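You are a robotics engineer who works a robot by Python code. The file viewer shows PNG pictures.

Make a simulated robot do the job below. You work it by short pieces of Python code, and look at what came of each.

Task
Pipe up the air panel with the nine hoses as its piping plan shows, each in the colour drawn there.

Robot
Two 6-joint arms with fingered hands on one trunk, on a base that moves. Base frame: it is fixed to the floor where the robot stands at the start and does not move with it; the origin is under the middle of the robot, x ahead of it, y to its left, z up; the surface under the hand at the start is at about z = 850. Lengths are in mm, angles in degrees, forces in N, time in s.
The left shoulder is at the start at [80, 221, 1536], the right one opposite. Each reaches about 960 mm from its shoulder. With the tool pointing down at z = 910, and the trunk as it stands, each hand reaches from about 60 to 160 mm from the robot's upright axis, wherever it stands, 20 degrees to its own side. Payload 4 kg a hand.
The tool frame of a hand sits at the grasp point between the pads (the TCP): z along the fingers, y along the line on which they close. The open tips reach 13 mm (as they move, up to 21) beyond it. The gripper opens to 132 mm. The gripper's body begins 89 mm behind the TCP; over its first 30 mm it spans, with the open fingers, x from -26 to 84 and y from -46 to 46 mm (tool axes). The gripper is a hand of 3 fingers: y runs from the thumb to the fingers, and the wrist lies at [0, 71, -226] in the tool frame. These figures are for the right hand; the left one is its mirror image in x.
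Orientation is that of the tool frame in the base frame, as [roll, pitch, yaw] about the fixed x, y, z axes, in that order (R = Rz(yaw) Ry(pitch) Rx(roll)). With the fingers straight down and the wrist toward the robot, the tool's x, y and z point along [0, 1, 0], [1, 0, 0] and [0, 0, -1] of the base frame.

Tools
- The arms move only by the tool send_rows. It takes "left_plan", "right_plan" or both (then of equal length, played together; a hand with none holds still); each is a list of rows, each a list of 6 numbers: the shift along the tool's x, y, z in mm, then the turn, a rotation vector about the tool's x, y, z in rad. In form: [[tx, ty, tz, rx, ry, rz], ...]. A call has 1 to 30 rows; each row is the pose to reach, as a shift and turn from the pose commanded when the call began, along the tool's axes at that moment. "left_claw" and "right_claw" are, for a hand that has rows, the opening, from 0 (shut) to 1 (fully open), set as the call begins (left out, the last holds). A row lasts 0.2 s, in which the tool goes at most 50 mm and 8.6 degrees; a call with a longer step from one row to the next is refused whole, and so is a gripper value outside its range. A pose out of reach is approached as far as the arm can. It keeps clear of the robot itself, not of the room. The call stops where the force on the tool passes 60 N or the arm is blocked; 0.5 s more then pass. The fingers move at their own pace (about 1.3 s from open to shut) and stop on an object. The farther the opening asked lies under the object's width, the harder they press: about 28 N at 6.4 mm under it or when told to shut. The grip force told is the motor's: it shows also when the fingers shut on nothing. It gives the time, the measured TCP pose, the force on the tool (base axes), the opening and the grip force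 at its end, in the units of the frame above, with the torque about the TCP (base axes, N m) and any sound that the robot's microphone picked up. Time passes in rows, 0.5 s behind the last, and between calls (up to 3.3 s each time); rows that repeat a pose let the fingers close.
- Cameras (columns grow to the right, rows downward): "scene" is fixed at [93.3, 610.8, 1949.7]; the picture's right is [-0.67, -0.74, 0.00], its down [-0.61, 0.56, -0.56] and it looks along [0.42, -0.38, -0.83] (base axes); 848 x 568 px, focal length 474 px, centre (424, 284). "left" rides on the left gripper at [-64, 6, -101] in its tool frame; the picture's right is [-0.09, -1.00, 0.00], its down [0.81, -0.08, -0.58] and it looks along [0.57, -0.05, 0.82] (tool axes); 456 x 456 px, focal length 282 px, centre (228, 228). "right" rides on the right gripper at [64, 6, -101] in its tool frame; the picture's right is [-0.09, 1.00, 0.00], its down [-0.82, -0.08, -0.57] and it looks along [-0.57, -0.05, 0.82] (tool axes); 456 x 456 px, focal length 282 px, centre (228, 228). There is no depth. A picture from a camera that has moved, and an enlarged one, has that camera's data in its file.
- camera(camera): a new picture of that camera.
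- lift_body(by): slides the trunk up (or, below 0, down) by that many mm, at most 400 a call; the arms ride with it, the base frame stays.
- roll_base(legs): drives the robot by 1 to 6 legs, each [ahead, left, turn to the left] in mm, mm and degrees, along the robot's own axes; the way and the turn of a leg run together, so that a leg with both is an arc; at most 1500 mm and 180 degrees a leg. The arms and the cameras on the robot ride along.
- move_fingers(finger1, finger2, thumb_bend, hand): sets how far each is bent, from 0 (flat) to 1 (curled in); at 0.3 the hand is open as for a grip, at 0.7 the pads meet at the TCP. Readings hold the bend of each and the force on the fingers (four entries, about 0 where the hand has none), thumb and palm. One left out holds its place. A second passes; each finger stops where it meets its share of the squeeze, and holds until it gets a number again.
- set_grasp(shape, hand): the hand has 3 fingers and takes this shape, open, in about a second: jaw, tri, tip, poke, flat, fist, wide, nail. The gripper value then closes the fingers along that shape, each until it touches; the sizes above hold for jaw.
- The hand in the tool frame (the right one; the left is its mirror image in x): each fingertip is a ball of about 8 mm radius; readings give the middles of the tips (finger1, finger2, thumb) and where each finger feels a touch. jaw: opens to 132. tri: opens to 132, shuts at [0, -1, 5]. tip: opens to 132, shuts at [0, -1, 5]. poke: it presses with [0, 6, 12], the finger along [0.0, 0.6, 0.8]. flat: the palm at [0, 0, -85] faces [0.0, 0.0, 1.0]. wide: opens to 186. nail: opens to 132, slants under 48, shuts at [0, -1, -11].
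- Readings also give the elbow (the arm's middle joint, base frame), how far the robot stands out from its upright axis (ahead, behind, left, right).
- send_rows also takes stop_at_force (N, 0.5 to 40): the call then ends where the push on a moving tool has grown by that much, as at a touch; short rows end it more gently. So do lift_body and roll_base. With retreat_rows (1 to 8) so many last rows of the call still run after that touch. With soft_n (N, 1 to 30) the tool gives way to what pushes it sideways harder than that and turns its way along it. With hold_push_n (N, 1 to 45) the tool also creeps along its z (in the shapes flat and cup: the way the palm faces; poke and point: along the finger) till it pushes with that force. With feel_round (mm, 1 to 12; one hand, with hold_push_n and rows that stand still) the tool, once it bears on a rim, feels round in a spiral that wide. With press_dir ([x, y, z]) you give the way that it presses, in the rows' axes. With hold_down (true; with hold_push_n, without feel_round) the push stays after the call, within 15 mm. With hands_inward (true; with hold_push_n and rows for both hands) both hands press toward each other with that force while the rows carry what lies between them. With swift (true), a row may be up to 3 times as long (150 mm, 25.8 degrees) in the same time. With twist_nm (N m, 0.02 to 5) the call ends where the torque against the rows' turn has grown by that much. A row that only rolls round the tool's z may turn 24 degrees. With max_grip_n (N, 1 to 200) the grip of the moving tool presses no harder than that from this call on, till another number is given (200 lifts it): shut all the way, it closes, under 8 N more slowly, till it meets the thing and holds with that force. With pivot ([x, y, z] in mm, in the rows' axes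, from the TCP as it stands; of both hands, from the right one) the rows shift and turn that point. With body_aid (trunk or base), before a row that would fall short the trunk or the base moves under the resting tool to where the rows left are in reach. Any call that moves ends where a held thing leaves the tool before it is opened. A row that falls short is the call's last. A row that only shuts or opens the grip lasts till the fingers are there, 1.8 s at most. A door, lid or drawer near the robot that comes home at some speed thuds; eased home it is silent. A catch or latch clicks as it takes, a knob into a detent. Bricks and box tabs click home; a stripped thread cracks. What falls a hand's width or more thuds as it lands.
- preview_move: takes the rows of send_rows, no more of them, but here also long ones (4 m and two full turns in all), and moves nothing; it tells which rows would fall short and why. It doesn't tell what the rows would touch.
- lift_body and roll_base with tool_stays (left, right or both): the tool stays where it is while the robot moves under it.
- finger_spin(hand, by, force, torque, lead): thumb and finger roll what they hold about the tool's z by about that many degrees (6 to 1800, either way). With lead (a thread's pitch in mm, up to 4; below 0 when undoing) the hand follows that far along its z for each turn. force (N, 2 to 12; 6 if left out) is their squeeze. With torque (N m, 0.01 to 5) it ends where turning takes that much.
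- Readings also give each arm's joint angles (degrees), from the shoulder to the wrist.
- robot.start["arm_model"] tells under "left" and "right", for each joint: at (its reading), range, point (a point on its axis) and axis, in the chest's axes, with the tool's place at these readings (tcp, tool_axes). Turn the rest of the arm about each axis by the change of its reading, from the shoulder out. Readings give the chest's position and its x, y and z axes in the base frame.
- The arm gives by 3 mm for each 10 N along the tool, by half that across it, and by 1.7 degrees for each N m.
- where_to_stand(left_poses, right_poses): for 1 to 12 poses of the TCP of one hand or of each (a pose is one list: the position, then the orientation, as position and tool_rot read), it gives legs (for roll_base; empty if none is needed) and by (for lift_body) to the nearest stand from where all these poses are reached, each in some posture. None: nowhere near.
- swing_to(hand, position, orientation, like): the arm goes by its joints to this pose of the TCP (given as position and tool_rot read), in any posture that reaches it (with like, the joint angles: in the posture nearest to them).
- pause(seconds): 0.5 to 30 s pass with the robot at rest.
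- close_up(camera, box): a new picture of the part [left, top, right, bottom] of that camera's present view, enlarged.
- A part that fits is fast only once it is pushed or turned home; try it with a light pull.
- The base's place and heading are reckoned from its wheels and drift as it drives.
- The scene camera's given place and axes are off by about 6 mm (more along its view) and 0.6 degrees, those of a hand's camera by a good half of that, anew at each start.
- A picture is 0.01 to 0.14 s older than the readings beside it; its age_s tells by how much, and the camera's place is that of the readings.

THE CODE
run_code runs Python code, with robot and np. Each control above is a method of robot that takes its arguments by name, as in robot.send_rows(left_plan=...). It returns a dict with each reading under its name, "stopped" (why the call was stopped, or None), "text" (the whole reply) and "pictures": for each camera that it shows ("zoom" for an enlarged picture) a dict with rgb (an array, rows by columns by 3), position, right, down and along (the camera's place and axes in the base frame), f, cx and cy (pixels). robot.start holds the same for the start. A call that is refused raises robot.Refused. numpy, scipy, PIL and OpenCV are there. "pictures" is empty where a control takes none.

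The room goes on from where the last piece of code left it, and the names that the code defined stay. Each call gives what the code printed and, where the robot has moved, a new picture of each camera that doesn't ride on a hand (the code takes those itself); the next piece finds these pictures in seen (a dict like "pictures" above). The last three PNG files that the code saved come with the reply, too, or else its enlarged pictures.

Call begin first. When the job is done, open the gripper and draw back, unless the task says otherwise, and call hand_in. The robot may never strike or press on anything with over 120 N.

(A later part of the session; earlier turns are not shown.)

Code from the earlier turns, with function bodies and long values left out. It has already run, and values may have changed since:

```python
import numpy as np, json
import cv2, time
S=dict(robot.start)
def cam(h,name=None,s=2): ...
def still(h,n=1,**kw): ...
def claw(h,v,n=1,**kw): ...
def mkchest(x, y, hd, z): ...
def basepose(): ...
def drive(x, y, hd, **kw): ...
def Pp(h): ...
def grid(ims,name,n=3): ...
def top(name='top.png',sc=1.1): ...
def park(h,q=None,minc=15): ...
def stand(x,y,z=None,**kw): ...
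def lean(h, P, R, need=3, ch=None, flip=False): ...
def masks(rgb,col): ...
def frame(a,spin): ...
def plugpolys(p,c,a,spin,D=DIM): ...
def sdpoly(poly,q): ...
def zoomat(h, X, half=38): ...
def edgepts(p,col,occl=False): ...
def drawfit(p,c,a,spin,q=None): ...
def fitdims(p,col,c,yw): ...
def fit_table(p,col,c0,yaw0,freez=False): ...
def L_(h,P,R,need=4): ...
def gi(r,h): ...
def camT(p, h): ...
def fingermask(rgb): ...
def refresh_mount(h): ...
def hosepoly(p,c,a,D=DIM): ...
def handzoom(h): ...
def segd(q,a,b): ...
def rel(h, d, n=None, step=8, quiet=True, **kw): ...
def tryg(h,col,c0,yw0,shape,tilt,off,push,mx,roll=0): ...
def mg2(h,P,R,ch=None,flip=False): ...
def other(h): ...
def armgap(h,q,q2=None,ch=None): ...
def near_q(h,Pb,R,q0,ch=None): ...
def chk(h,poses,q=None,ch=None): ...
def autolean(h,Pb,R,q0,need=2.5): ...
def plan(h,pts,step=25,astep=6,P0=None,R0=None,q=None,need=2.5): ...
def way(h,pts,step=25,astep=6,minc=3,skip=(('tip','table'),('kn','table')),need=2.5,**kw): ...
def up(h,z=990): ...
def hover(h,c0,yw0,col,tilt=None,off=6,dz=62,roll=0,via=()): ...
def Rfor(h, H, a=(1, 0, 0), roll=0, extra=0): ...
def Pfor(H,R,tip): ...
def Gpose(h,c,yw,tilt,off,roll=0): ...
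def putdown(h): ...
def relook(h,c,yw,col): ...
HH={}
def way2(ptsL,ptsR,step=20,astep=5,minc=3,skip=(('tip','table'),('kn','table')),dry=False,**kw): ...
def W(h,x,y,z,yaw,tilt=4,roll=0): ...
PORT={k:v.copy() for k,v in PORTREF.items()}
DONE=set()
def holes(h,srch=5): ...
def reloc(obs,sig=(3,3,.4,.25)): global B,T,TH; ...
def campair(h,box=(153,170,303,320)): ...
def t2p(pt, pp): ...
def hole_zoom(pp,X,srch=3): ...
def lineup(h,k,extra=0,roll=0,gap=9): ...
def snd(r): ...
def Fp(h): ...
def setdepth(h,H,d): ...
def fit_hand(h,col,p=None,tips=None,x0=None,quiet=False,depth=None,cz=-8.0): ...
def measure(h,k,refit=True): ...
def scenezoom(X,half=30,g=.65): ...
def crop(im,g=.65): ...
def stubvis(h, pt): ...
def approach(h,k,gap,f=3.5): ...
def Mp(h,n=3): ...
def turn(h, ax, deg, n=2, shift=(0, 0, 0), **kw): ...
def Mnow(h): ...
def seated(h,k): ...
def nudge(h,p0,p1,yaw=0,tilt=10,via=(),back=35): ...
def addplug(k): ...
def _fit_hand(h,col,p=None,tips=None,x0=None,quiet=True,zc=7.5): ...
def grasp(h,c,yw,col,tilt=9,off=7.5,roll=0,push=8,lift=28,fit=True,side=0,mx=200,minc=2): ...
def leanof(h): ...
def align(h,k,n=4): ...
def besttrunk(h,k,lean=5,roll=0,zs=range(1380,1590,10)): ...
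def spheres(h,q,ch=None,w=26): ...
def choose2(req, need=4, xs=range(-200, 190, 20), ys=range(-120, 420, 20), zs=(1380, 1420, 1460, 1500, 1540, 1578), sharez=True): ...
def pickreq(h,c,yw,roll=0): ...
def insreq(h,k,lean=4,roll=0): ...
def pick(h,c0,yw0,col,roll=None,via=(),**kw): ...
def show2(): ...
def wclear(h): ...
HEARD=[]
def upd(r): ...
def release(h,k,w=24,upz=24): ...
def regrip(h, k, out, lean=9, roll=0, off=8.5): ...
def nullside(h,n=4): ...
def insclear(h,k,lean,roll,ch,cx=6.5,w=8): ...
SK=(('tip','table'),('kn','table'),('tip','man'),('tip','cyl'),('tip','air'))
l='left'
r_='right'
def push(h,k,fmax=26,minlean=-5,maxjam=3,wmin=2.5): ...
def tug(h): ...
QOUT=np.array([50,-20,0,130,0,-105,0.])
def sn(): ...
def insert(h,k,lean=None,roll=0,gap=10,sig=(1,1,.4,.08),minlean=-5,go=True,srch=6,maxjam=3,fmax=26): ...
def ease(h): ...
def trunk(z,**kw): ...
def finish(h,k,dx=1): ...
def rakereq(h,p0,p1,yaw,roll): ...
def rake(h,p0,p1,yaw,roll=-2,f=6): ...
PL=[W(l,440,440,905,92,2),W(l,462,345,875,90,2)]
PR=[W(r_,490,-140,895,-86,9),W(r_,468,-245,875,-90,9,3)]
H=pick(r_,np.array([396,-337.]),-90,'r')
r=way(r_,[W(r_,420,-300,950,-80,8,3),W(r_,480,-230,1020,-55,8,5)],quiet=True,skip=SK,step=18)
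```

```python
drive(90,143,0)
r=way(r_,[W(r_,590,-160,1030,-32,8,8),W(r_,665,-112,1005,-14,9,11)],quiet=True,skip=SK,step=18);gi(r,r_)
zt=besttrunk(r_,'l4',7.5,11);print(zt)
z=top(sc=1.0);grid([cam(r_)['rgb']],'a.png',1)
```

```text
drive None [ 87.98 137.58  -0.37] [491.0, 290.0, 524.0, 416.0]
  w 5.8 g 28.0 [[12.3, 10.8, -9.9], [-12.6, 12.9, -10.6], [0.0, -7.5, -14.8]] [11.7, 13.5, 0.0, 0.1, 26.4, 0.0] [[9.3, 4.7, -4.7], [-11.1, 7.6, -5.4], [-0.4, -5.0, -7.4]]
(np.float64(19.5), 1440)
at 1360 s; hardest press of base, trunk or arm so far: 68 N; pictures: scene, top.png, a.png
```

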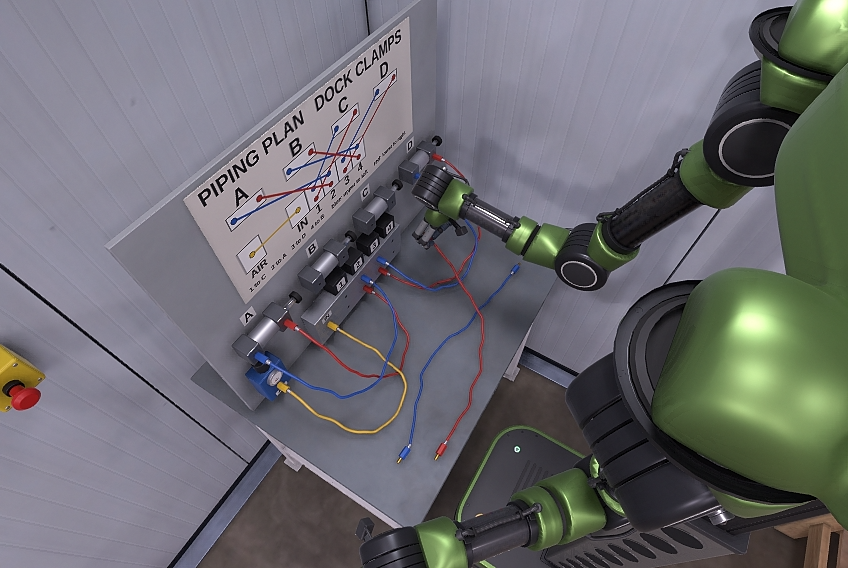

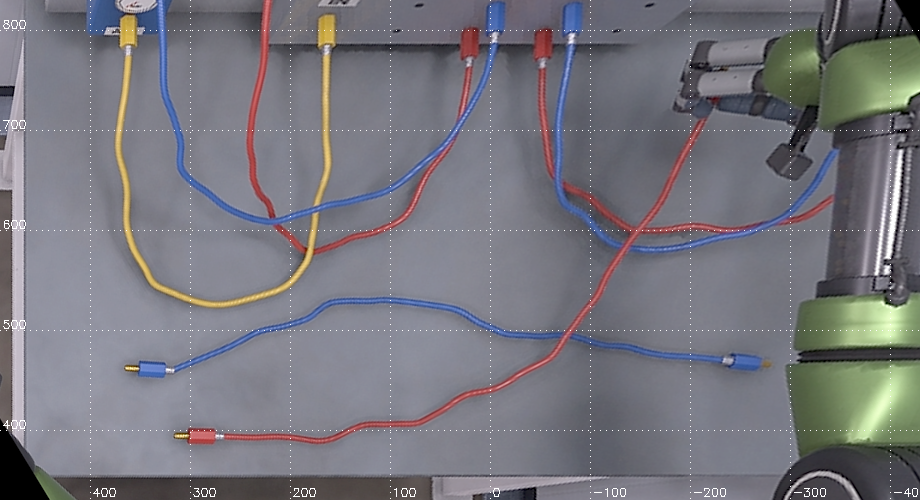

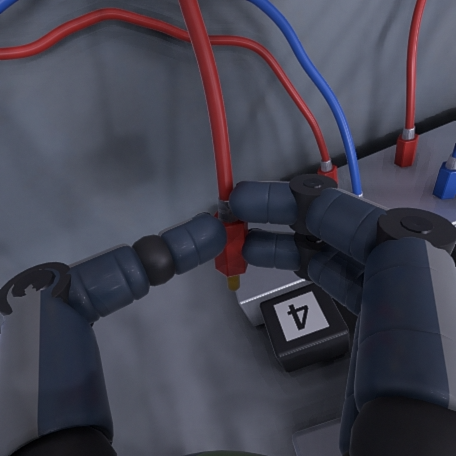

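```python
way(r_,[W(r_,695,-102,1005,-4,9,11)],quiet=True,skip=SK)
trunk(1505);trunk(1450,tool_stays='right');print(Pp(r_),S['chest position'])
way(r_,[W(r_,700,-98,918,0,9,11)],quiet=True,skip=SK)
ok=insert(r_,'l4',lean=7.5,roll=11,minlean=7,sig=(4,4,.4,.3),srch=10,maxjam=0,fmax=24);print(ok,HEARD[-2:])
```

```text
[ 696.53 -103.73  934.01] [44.6, 162.3, 1452.4]
reloc [2.28 0.29 0.62 0.03] [['u4', 'l4']] res 0.7
 l4 hole-map [ 0.48 -1.73] r 3.77 sc 0.21 | tip-hole [-8.43  2.19  0.69] | yaw -1.9 pitch 7.9 | tip in tool [-36.69   1.2   -8.36]
 l4 hole-map [ 0.08 -1.15] r 3.74 sc 0.23 | tip-hole [-8.36 -0.52 -0.12] | yaw -1.8 pitch 7.8 | tip in tool [-36.7    1.2   -8.37]
 l4 hole-map [-0.51 -0.76] r 3.76 sc 0.21 | tip-hole [-7.82 -0.32 -1.42] | yaw -2.0 pitch 7.7 | tip in tool [-36.65   1.19  -8.34]
 l4 hole-map [-0.29 -0.36] r 3.75 sc 0.24 | tip-hole [-7.7  -0.15 -0.06] | yaw -1.9 pitch 7.8 | tip in tool [-36.69   1.22  -8.36]
 approach: stopped True travel [ 8.23 -0.05  0.1 ] beyond face 0.5 cam [-0.64 -0.38 -0.74] F [1.07 1.14 1.7 ] hidden -0.6 []
 missed; tip moved by [ 0.05  0.01 -0.04]
 l4 hole-map [ 0.41 -0.92] r 3.74 sc 0.22 | tip-hole [-8.84 -1.62 -0.66] | yaw -1.9 pitch 8.6 | tip in tool [-36.97   1.22  -8.48]
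 l4 hole-map [-0.71 -1.71] r 3.77 sc 0.21 | tip-hole [-8.99  0.33  0.55] | yaw -1.9 pitch 8.5 | tip in tool [-36.98   1.23  -8.49]
 approach: stopped True travel [12.04  0.48 -0.1 ] beyond face 3.1 cam [0.48 1.01 0.43] F [-1.26 -2.13 -0.4 ] hidden 0.3 []
 missed; tip moved by [-1.77 -0.18  1.24]
 l4 hole-map [ 1.45 -1.31] r 3.73 sc 0.23 | tip-hole [-8.97  1.1   2.14] | yaw -2.1 pitch 8.6 | tip in tool [-35.32   1.09  -9.92]
 l4 hole-map [-0.15 -1.94] r 3.78 sc 0.20 | tip-hole [-9.75  0.69  0.95] | yaw -2.2 pitch 8.3 | tip in tool [-35.29   1.07  -9.9 ]
 l4 hole-map [-0.69  0.07] r 3.75 sc 0.23 | tip-hole [-9.78 -0.18 -0.51] | yaw -2.2 pitch 8.3 | tip in tool [-35.27   1.08  -9.89]
 approach: stopped True travel [ 9.88 -0.13 -0.2 ] beyond face 0.1 cam [-1.93 -1.85 -0.11] F [-1.26  0.69  1.6 ] hidden -0.6 []
 missed; tip moved by [ 0.92  0.09 -0.65]
FAILED to enter
False [(1116.4, 'heard: snap'), (1212.3, 'heard: snap')]
at 1390 s; hardest press of base, trunk or arm so far: 68 N; pictures: scene, a.png
```

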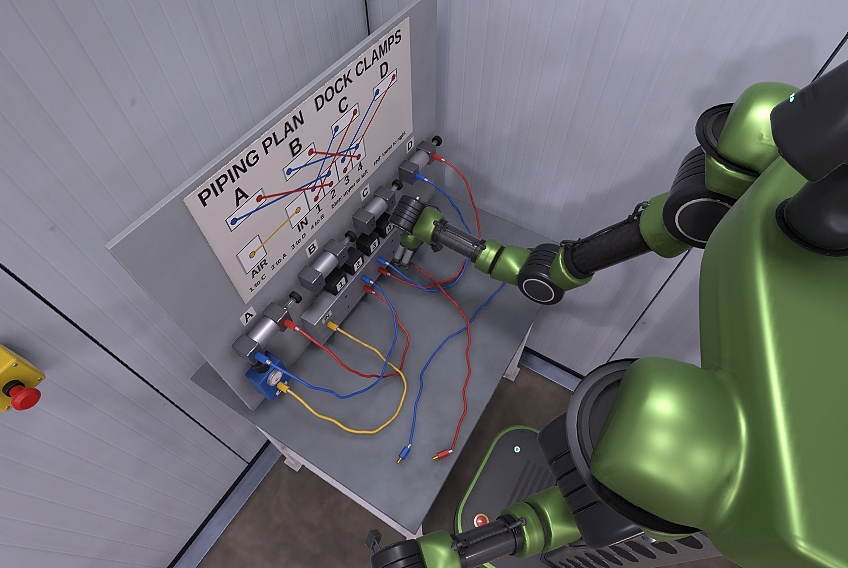

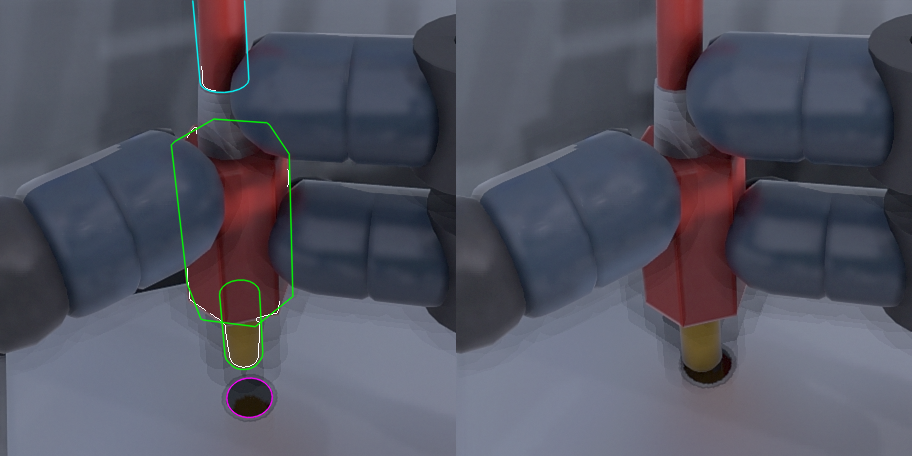

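```python
gi(S,r_);H=HH[r_]=fit_hand(r_,'r')
ex=max(0,5+H['x'][4]);R=Rfor(r_,H,roll=11,extra=ex)
way(r_,[(Pfor(H,R,PORT['l4']-[5,0,0]),R)],step=5,need=.5,quiet=True,skip=SK,minc=-1);still(r_,2)
e,ims=align(r_,'l4');print(leanof(r_),wclear(r_),Fp(r_))
def pic(h):return (255*(campair(h)[0]['rgb']/255)**.7).astype(np.uint8)
out=[ims[-1]];P0=Pp(r_)
for i in range(6):
    rel(r_,[2,0,0],2);F=Fp(r_);print(Pp(r_)-P0,F,Mnow(r_));out.append(pic(r_))
    if F[0]<-3:break
grid([cv2.resize(i[200:440,120:360],(300,300)) for i in out],'a.png',4)
```

```text
w 5.4 g 27.9 [[12.1, 10.5, -10.7], [-12.6, 12.9, -10.6], [0.0, -7.5, -14.8]] [11.8, 14.6, 0.0, 0.0, 27.4, 0.1] [[9.5, 4.7, -4.7], [-9.8, 8.0, -5.8], [-1.0, -4.5, -7.2]]
  in hand right : c [-9.33  2.03 -8.  ] tip [-36.46   1.14  -8.81] yaw -1.9 pitch 1.7 spin 41 rms 0.20 n 277
 l4 hole-map [-1.08 -0.48] r 3.66 sc 0.17 | tip-hole [-5.75  0.26  1.61] | yaw -1.1 pitch 6.4 | tip in tool [-36.44   1.14  -8.8 ]
 l4 hole-map [-0.19  0.13] r 3.64 sc 0.24 | tip-hole [-5.   -0.08 -0.58] | yaw -1.1 pitch 6.4 | tip in tool [-36.44   1.14  -8.8 ]
4.812179871200745 18.3 [-1.47  0.33 -0.6 ]
[2.09 0.   0.  ] [ 0.83 -1.08 -0.1 ] [-0.05 -0.01  0.07]
[2.4  0.01 0.3 ] [-3.61 -0.91 -1.1 ] [ 0.01  0.02 -0.01]
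at 1394 s; hardest press of base, trunk or arm so far: 68 N; pictures: scene, a.png
```

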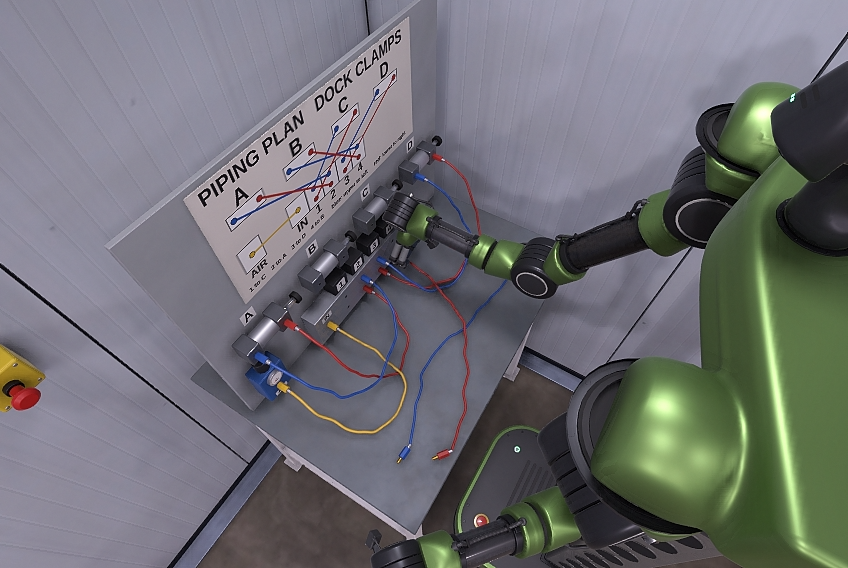

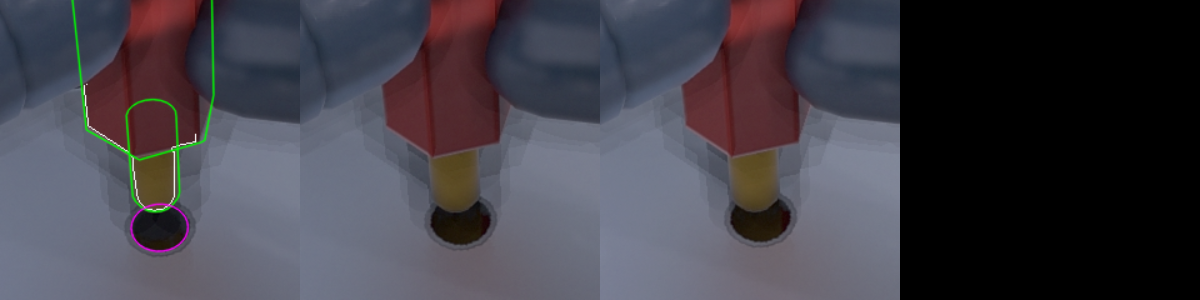

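```python
H=HH[r_];setdepth(r_,H,H['depth']+3.0*H['dfac']);print(H['tip'])
rel(r_,[-6,0,0],2);still(r_,1)
e,ims=align(r_,'l4');print(leanof(r_),wclear(r_),Fp(r_))
out=[ims[-1]];P0=Pp(r_)
for i in range(7):
    rel(r_,[2,0,0],2);F=Fp(r_);print(Pp(r_)-P0,F,Mnow(r_));out.append(pic(r_))
    if F[0]<-4:break
grid([cv2.resize(i[200:440,120:360],(300,300)) for i in out],'a.png',4)
```

```text
[-39.22   0.97  -6.23]
 l4 hole-map [-0.61 -1.48] r 3.79 sc 0.22 | tip-hole [-2.06  0.23 -3.1 ] | yaw -0.9 pitch 6.3 | tip in tool [-39.15   1.    -6.18]
 l4 hole-map [ 0.   -0.13] r 3.77 sc 0.16 | tip-hole [-1.49  0.76 -0.94] | yaw -1.0 pitch 6.4 | tip in tool [-39.24   0.98  -6.24]
 l4 hole-map [-0.03 -0.17] r 3.76 sc 0.15 | tip-hole [-1.49  0.31 -0.71] | yaw -1.0 pitch 6.3 | tip in tool [-39.21   0.99  -6.22]
 l4 hole-map [-0.78 -0.61] r 3.71 sc 0.14 | tip-hole [-2.84 -0.24  0.58] | yaw -1.1 pitch 6.5 | tip in tool [-39.23   0.98  -6.24]
4.895694901764561 21.0 [-0.14  0.56 -1.4 ]
[ 1.32 -0.81  2.1 ] [-0.18 -0.26 -0.4 ] [-0.01 -0.03 -0.01]
[ 3.89 -0.95  0.  ] [ 0.17 -0.47 -0.8 ] [-0.   -0.06  0.02]
[ 4.11 -0.91 -0.1 ] [-1.87  0.04 -0.2 ] [-0.03  0.03 -0.04]
[ 6.63 -0.52  0.8 ] [-3.08  1.23 -0.2 ] [ 0.02 -0.01  0.03]
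[ 7.07 -0.44  1.  ] [-4.53  1.25 -0.9 ] [-0.01 -0.   -0.03]
at 1401 s; hardest press of base, trunk or arm so far: 68 N; pictures: scene, a.png
```

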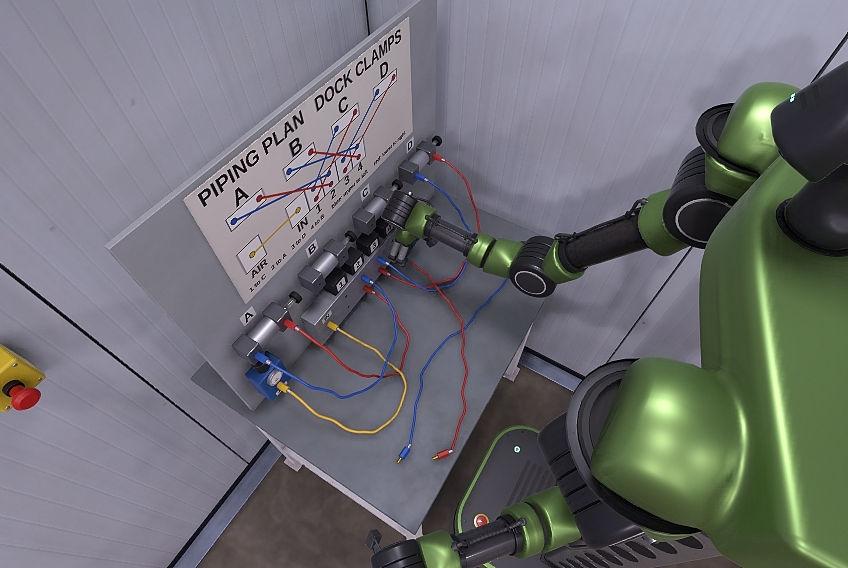

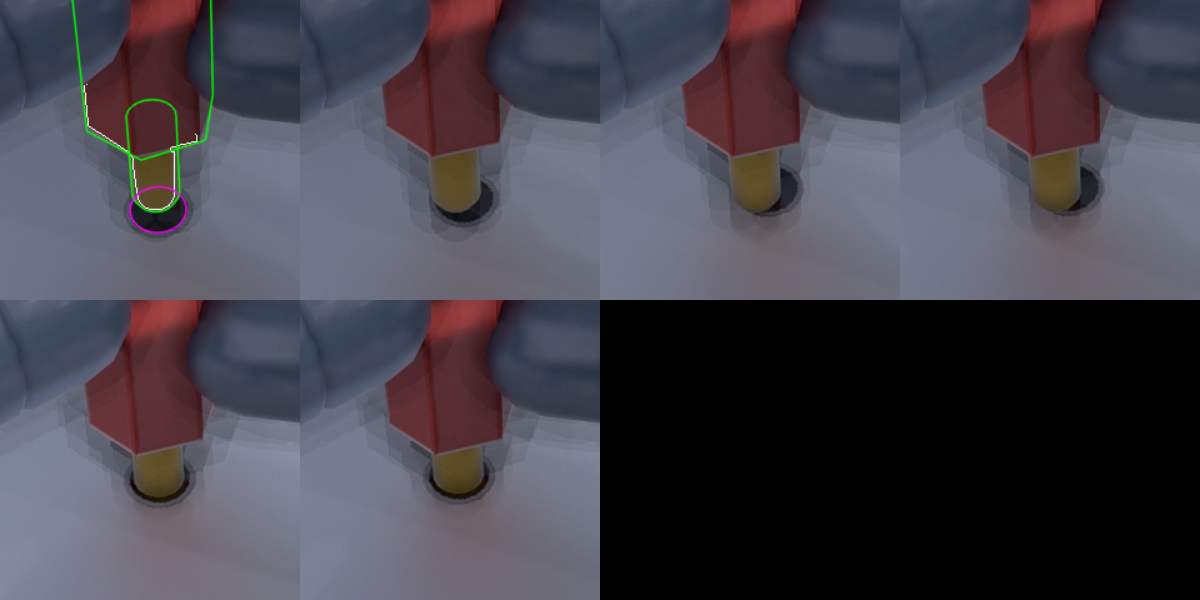

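```python
ok=push(r_,'l4',minlean=4,maxjam=1,fmax=24)
if ok:print(tug(r_))
else:ease(r_)
gi(S,r_);grid([pic(r_),cam(r_)['rgb']],'a.png',2)
```

```text
push 1.9:7(-0,-2|-0.05 w12 e-1) 2.4:11(1,-1|-0.01 w11 e-2) 5.6:12(1,1|0.08 w7 e-4) 5.7:12(1,1|0.02 w7 e-2) 5.9:16(2,2|0.11 w7 e-3) 6.0:17(1,2|0.14 w7 e-2) 6.8:21(1,2|0.13 w6 e-2) 7.1:23(-0,2|0.18 w6 e-2) 7.1:23(-1,0|0.05 w6 e-1) 7.2:27(-0,3|0.21 w5 e-1) JAM M 0.06 0.01 7.3:17(2,2|0.14 w6 e-0) 7.3:17(1,2|0.13 w6 e-1) 7.5:21(1,0|0.11 w5 e-1) 7.7:24(1,0|0.15 w5 e-1) 7.7:26(0,2|0.17 w5 e0) TCP [747.47 -95.35 896.89] lean 4.4 wrist clear 4.8
  w 5.0 g 28.4 [[12.1, 10.5, -10.7], [-12.6, 12.9, -10.6], [0.0, -7.5, -14.8]] [15.0, 12.9, 0.0, 0.0, 28.2, 0.0] [[9.4, 4.6, -6.0], [-12.1, 7.6, -6.0], [-3.1, -5.0, -7.9]]
at 1415 s; hardest press of base, trunk or arm so far: 68 N; pictures: scene, a.png
```

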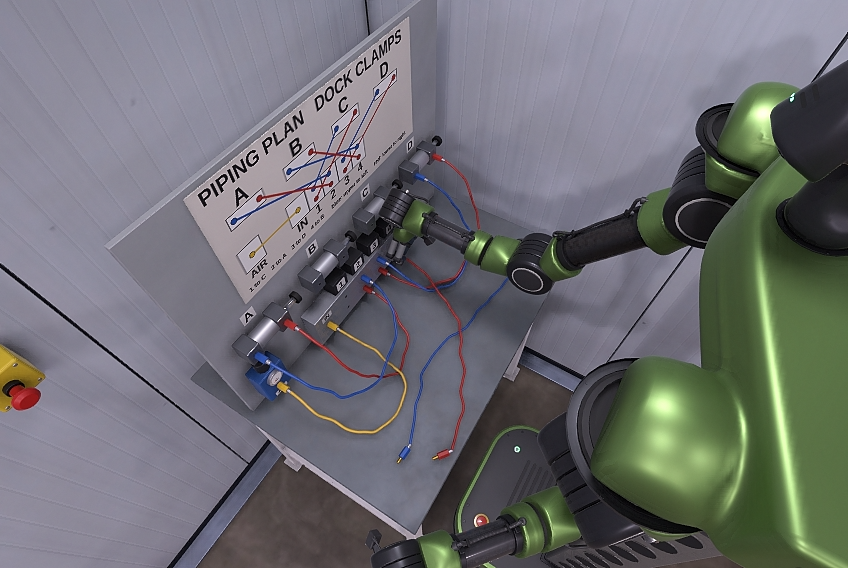

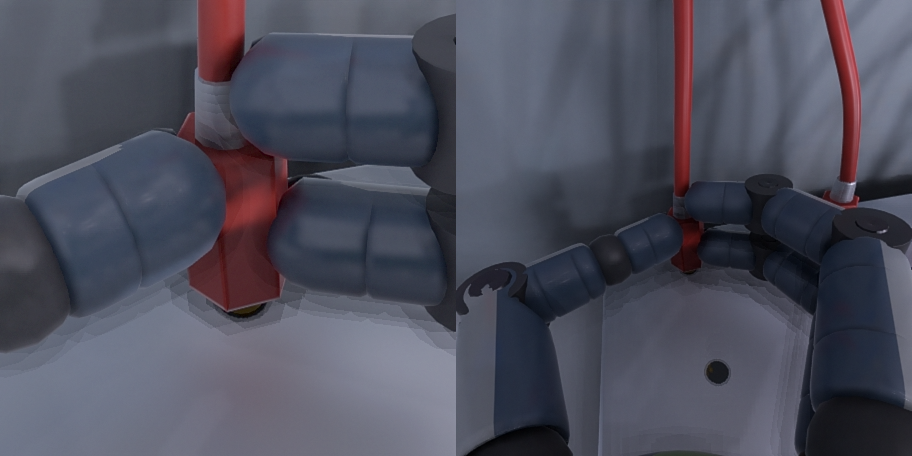

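```python
release(r_,'l4');DONE.discard('l4');im1=seated(r_,'l4')
way(r_,[W(r_,690,-120,990,0,9,11)],quiet=True,skip=SK)
im2=regrip(r_,'l4',3.5,lean=9,roll=11)
grid([im1,im2],'a.png',2)
```

```text
reloc [-0.4  -0.92 -0.44 -0.  ] [['u4']] res 0.2
TCP [747.45 -96.83 909.36] [748.04 -96.67 911.33] [748.41 -95.27 910.64] 18.4
at 1432 s; hardest press of base, trunk or arm so far: 68 N; pictures: scene, a.png
```

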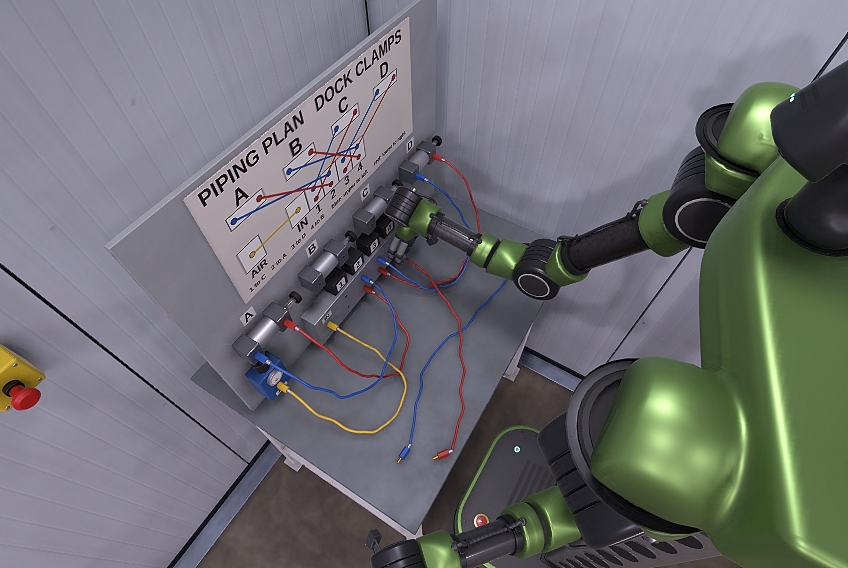

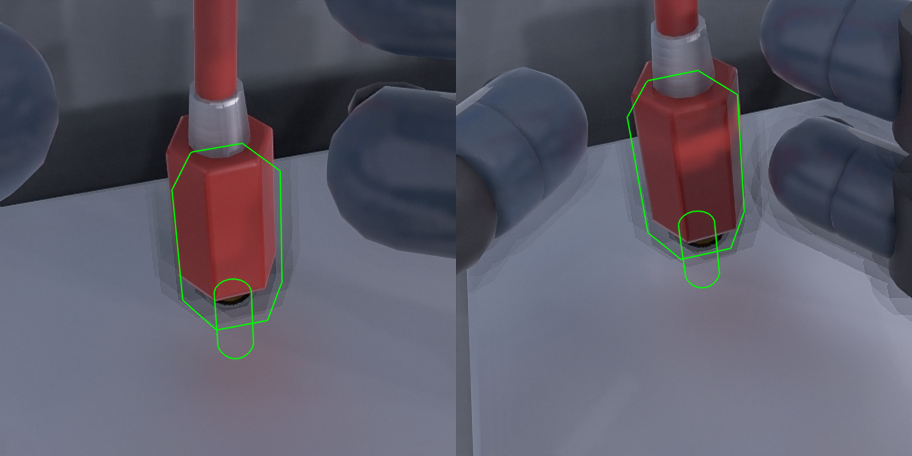

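```python
rel(r_,[-.5,1.2,0],1);print(finish(r_,'l4',dx=0))
```

```text
w 10.0 g 25.1 [[11.5, 10.9, 4.9], [-12.4, 13.1, 5.3], [-0.1, -11.8, 2.7]] [10.1, 11.5, 0.1, 0.1, 22.5, 0.0] [[11.0, 5.7, 3.9], [-10.9, 8.1, 6.0], [0.0, -5.8, 2.4]]
F [ 0.01  0.73 -0.1 ]
   heard: snap 1439.8
 push 0.1:4(-0,-0|0.01 w17 e-0) 0.3:4(-1,0|0.03 w18 e1) 1.2:10(-0,2|0.09 w16 e-1) 1.5:11(-2,2|0.02 w15 e0) 2.2:16(-0,1|0.01 w14 e-1) 2.7:17(-1,1|-0.04 w13 e-0) 3.3:17(-1,1|-0.01 w13 e1) 5.5:14(-1,-1|-0.01 w10 e1)* TCP [753.55 -95.7  911.53] lean 8.7 wrist clear 10.5
 tug F [ 4.09 -2.37 -0.6 ] moved [ 0.45 -0.24 -1.4 ] steps 4
True
at 1450 s; hardest press of base, trunk or arm so far: 68 N; pictures: scene, a.png
```

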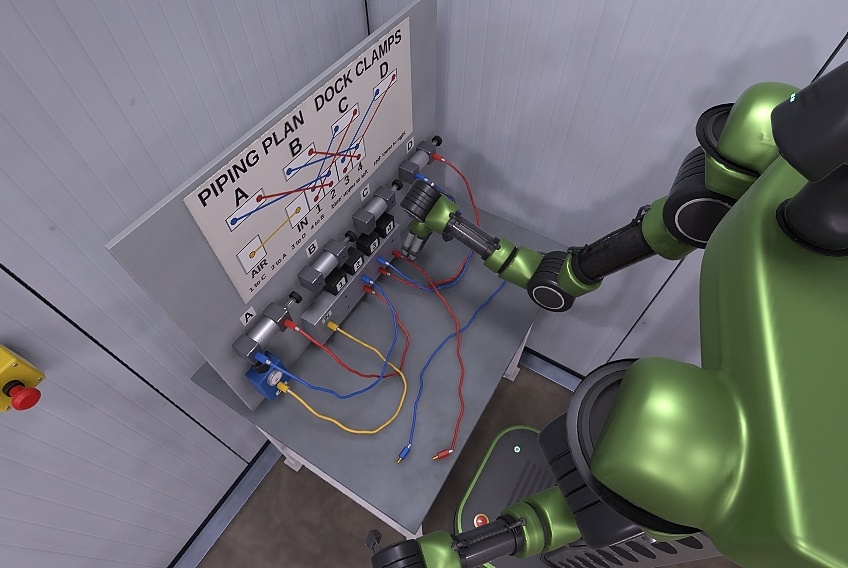

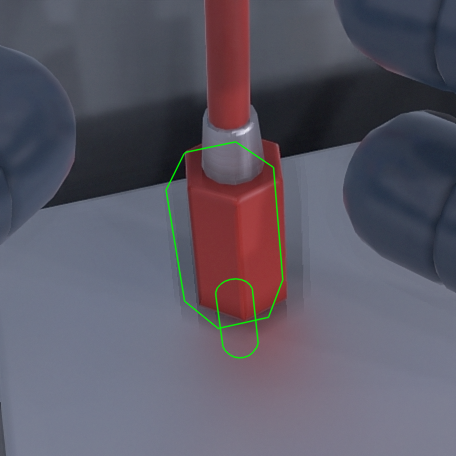

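```python
way(r_,[W(r_,660,-125,1020,-5,10,11)],quiet=True,skip=SK);trunk(1578)
way(r_,[W(r_,520,-200,1080,-60,10,8)],quiet=True,skip=SK)
upd(robot.set_grasp(shape='nail',hand=r_));claw(r_,26/132,3)
print(mg2(r_,*pickreq(r_,[468,-252,857],-95,3)[0][1:],mkchest(*basepose(),1578)))
H=pick(r_,np.array([468,-252.]),-97,'b',off=6.8);print(H['c'],H['x'])
grid([H['timg'],H['im']],'a.png',2)
```

```text
7.107047952255712
plug [ 468.62 -251.67  857.  ] -96.0 {'n': 252, 'rms': 0.18, 'spin': 1, 'pitch': -0.2}
touch [ 0.6  -0.48  1.59] [0.0, 0.0, 0.1, 0.0, 0.1, 0.0] True
  w 8.4 g 28.1 [[12.2, 11.4, -10.9], [-12.0, 11.8, -11.1], [0.1, -8.6, -16.4]] [9.5, 13.7, 0.0, 0.0, 21.7, 0.0] [[10.9, 5.8, -9.9], [-10.8, 7.7, -7.4], [-0.9, -4.7, -10.4]]
  in hand right : c [-5.9   0.97 -8.  ] tip [-32.88  -0.91  -5.57] yaw -4.0 pitch -5.1 spin -15 rms 0.23 n 282
[-5.9   0.97 -8.  ] [ -6.56  -0.92   7.36  -3.99  -5.14 -15.19   0.49  -0.02]
at 1472 s; hardest press of base, trunk or arm so far: 68 N; pictures: scene, a.png
```

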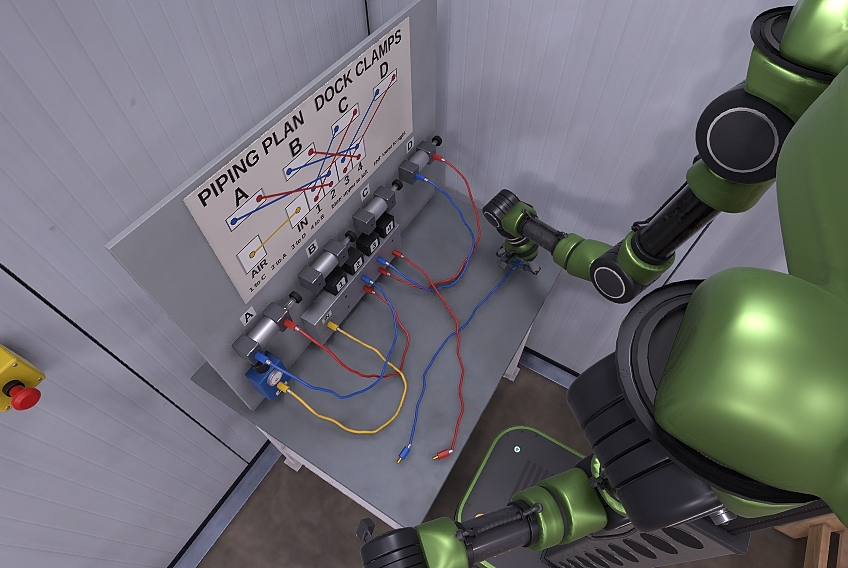

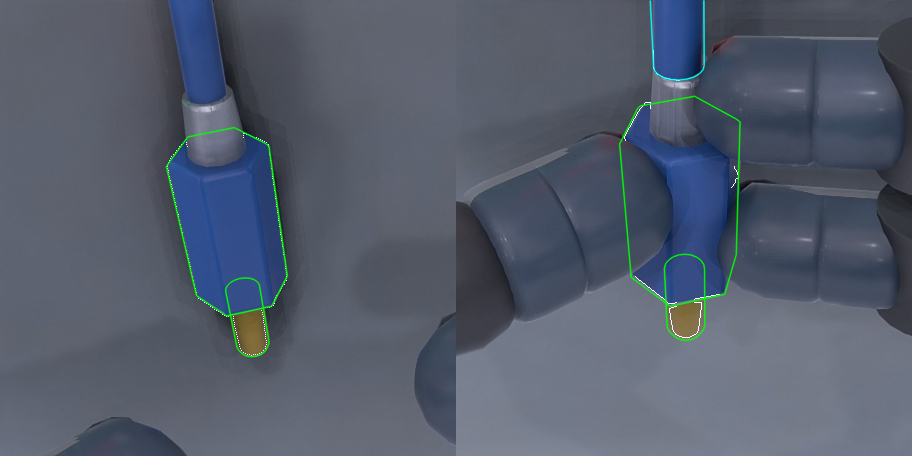

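```python
r=way(r_,[W(r_,480,-230,950,-80,8,3),W(r_,520,-195,1000,-58,8,5),W(r_,600,-150,1020,-32,8,8),W(r_,690,-104,1010,-6,9,10)],quiet=True,skip=SK,step=16);gi(r,r_)
zt=besttrunk(r_,'u4',7,10);print(zt)
z=top(sc=1.0);grid([cam(r_)['rgb']],'a.png',1)
```

```text
w 8.0 g 28.3 [[12.2, 11.4, -10.9], [-12.0, 11.8, -11.1], [0.1, -8.6, -16.4]] [8.8, 14.3, 0.1, 0.0, 22.2, 0.0] [[11.0, 6.4, -10.6], [-10.0, 6.5, -6.3], [-2.6, -5.5, -10.3]]
(np.float64(19.3), 1490)
at 1477 s; hardest press of base, trunk or arm so far: 68 N; pictures: scene, top.png, a.png
```

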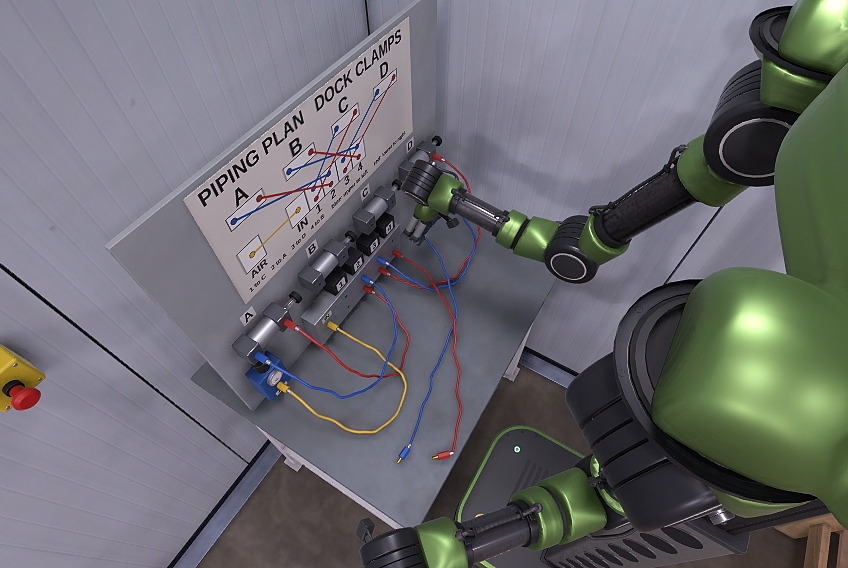

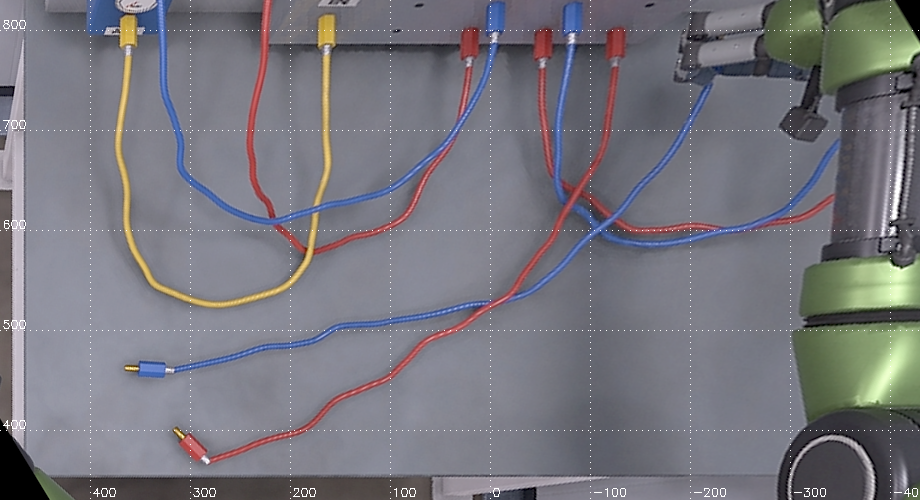

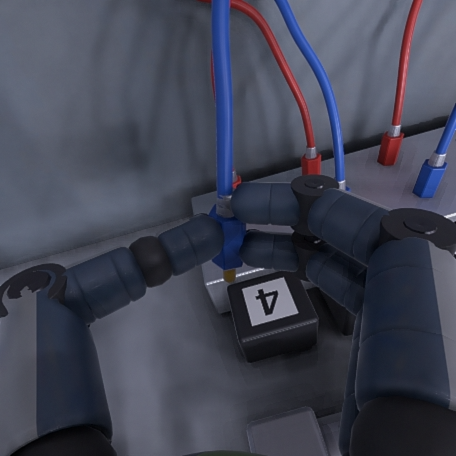

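```python
trunk(1535);trunk(1490,tool_stays='right');print(Pp(r_),S['chest position'])
way(r_,[W(r_,700,-97,962,0,9,10)],quiet=True,skip=SK)
ok=insert(r_,'u4',lean=7,roll=10,minlean=6.5,sig=(2,2,.4,.15),srch=8,maxjam=1,fmax=25);print(ok,HEARD[-2:])
```

```text
[ 692.26 -106.34  966.73] [45.9, 161.9, 1493.5]
reloc [0.76 0.66 0.18 0.01] [['u4']] res 0.1
 u4 hole-map [ 0.33 -2.45] r 3.78 sc 0.21 | tip-hole [-8.99 -1.36 -0.63] | yaw -0.8 pitch 2.9 | tip in tool [-33.23  -0.17  -5.94]
 u4 hole-map [-0.63 -0.7 ] r 3.75 sc 0.23 | tip-hole [-9.37  0.48  0.68] | yaw -0.7 pitch 2.8 | tip in tool [-33.21  -0.17  -5.92]
 approach: stopped True travel [11.92 -0.63 -0.1 ] beyond face 2.5 cam [ 2.61  0.12 -0.08] F [-0.42 -0.71 -1.5 ] hidden 1.6 []
 push 1.1:4(-1,1|0.01 w14 e-1) 1.3:6(-1,2|-0.00 w13 e-0) 1.4:7(-0,0|-0.02 w13 e1) 2.4:9(-0,1|0.05 w13 e0) 2.8:10(-1,2|0.06 w12 e1) 2.9:13(-0,2|0.06 w11 e1) 3.7:15(-1,0|0.00 w10 e1) 4.2:19(-2,0|0.03 w10 e1) 4.4:22(1,1|0.04 w10 e1) 4.6:24(0,1|0.07 w9 e2) 5.1:27(1,2|0.12 w8 e1) JAM M -0.01 -0.02 5.3:18(-0,1|0.10 w8 e1) 5.3:16(-1,2|0.07 w9 e2) 5.4:20(0,3|0.14 w8 e2) 5.5:25(-1,3|0.13 w8 e1) TCP [750.39 -94.19 944.85] lean 6.4 wrist clear 8.0
False [(1212.3, 'heard: snap'), (1439.8, 'heard: snap')]
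at 1501 s; hardest press of base, trunk or arm so far: 68 N; pictures: scene, a.png
```

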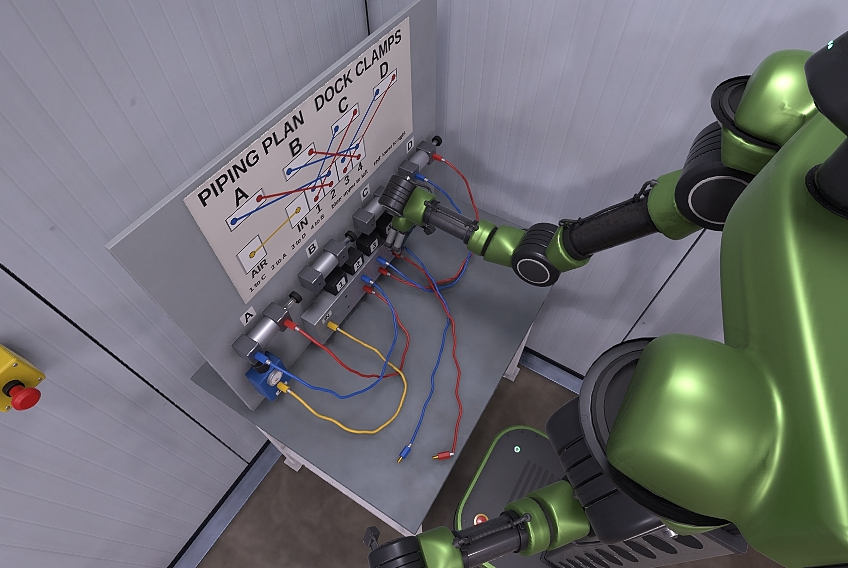

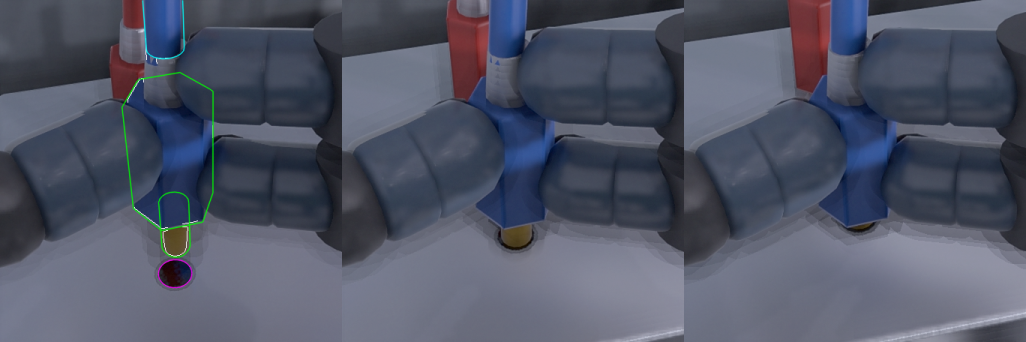

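```python
ok=push(r_,'u4',minlean=5.5,maxjam=1,fmax=28)
if ok:
    print(tug(r_));release(r_,'u4');grid([seated(r_,'u4')],'a.png',1)
else:
    ease(r_);release(r_,'u4');DONE.discard('u4');im1=seated(r_,'u4')
    way(r_,[W(r_,690,-120,1010,0,9,10)],quiet=True,skip=SK)
    im2=regrip(r_,'u4',3.5,lean=9,roll=8)
    grid([im1,im2],'a.png',2)
```

```text
heard: snap 1511.2
 push 0.0:4(-2,-0|0.05 w9 e0) 0.1:8(-1,-0|0.09 w9 e-0) 0.2:11(0,1|0.08 w8 e0) 0.3:14(1,1|0.06 w8 e0) 0.3:18(2,1|0.13 w8 e0) 1.3:22(1,1|0.13 w7 e-1) 1.4:25(2,0|0.13 w7 e-1) 1.5:27(1,1|0.12 w7 e0) 1.7:30(-0,2|0.17 w7 e0) JAM M 0.03 0.03 1.8:21(-0,0|0.12 w6 e-0) 1.9:22(-1,0|0.14 w6 e-1) 1.0:23(0,-1|0.13 w7 e1) 1.2:28(-1,0|0.15 w6 e1) 4.8:25(1,2|0.19 w3 e0)* TCP [755.42 -94.44 946.25] lean 6.3 wrist clear 2.7
 tug F [ 7.1  -0.34 -2.5 ] moved [-0.4   0.75 -0.1 ] steps 4
True
at 1522 s; hardest press of base, trunk or arm so far: 68 N; pictures: scene, a.png
```

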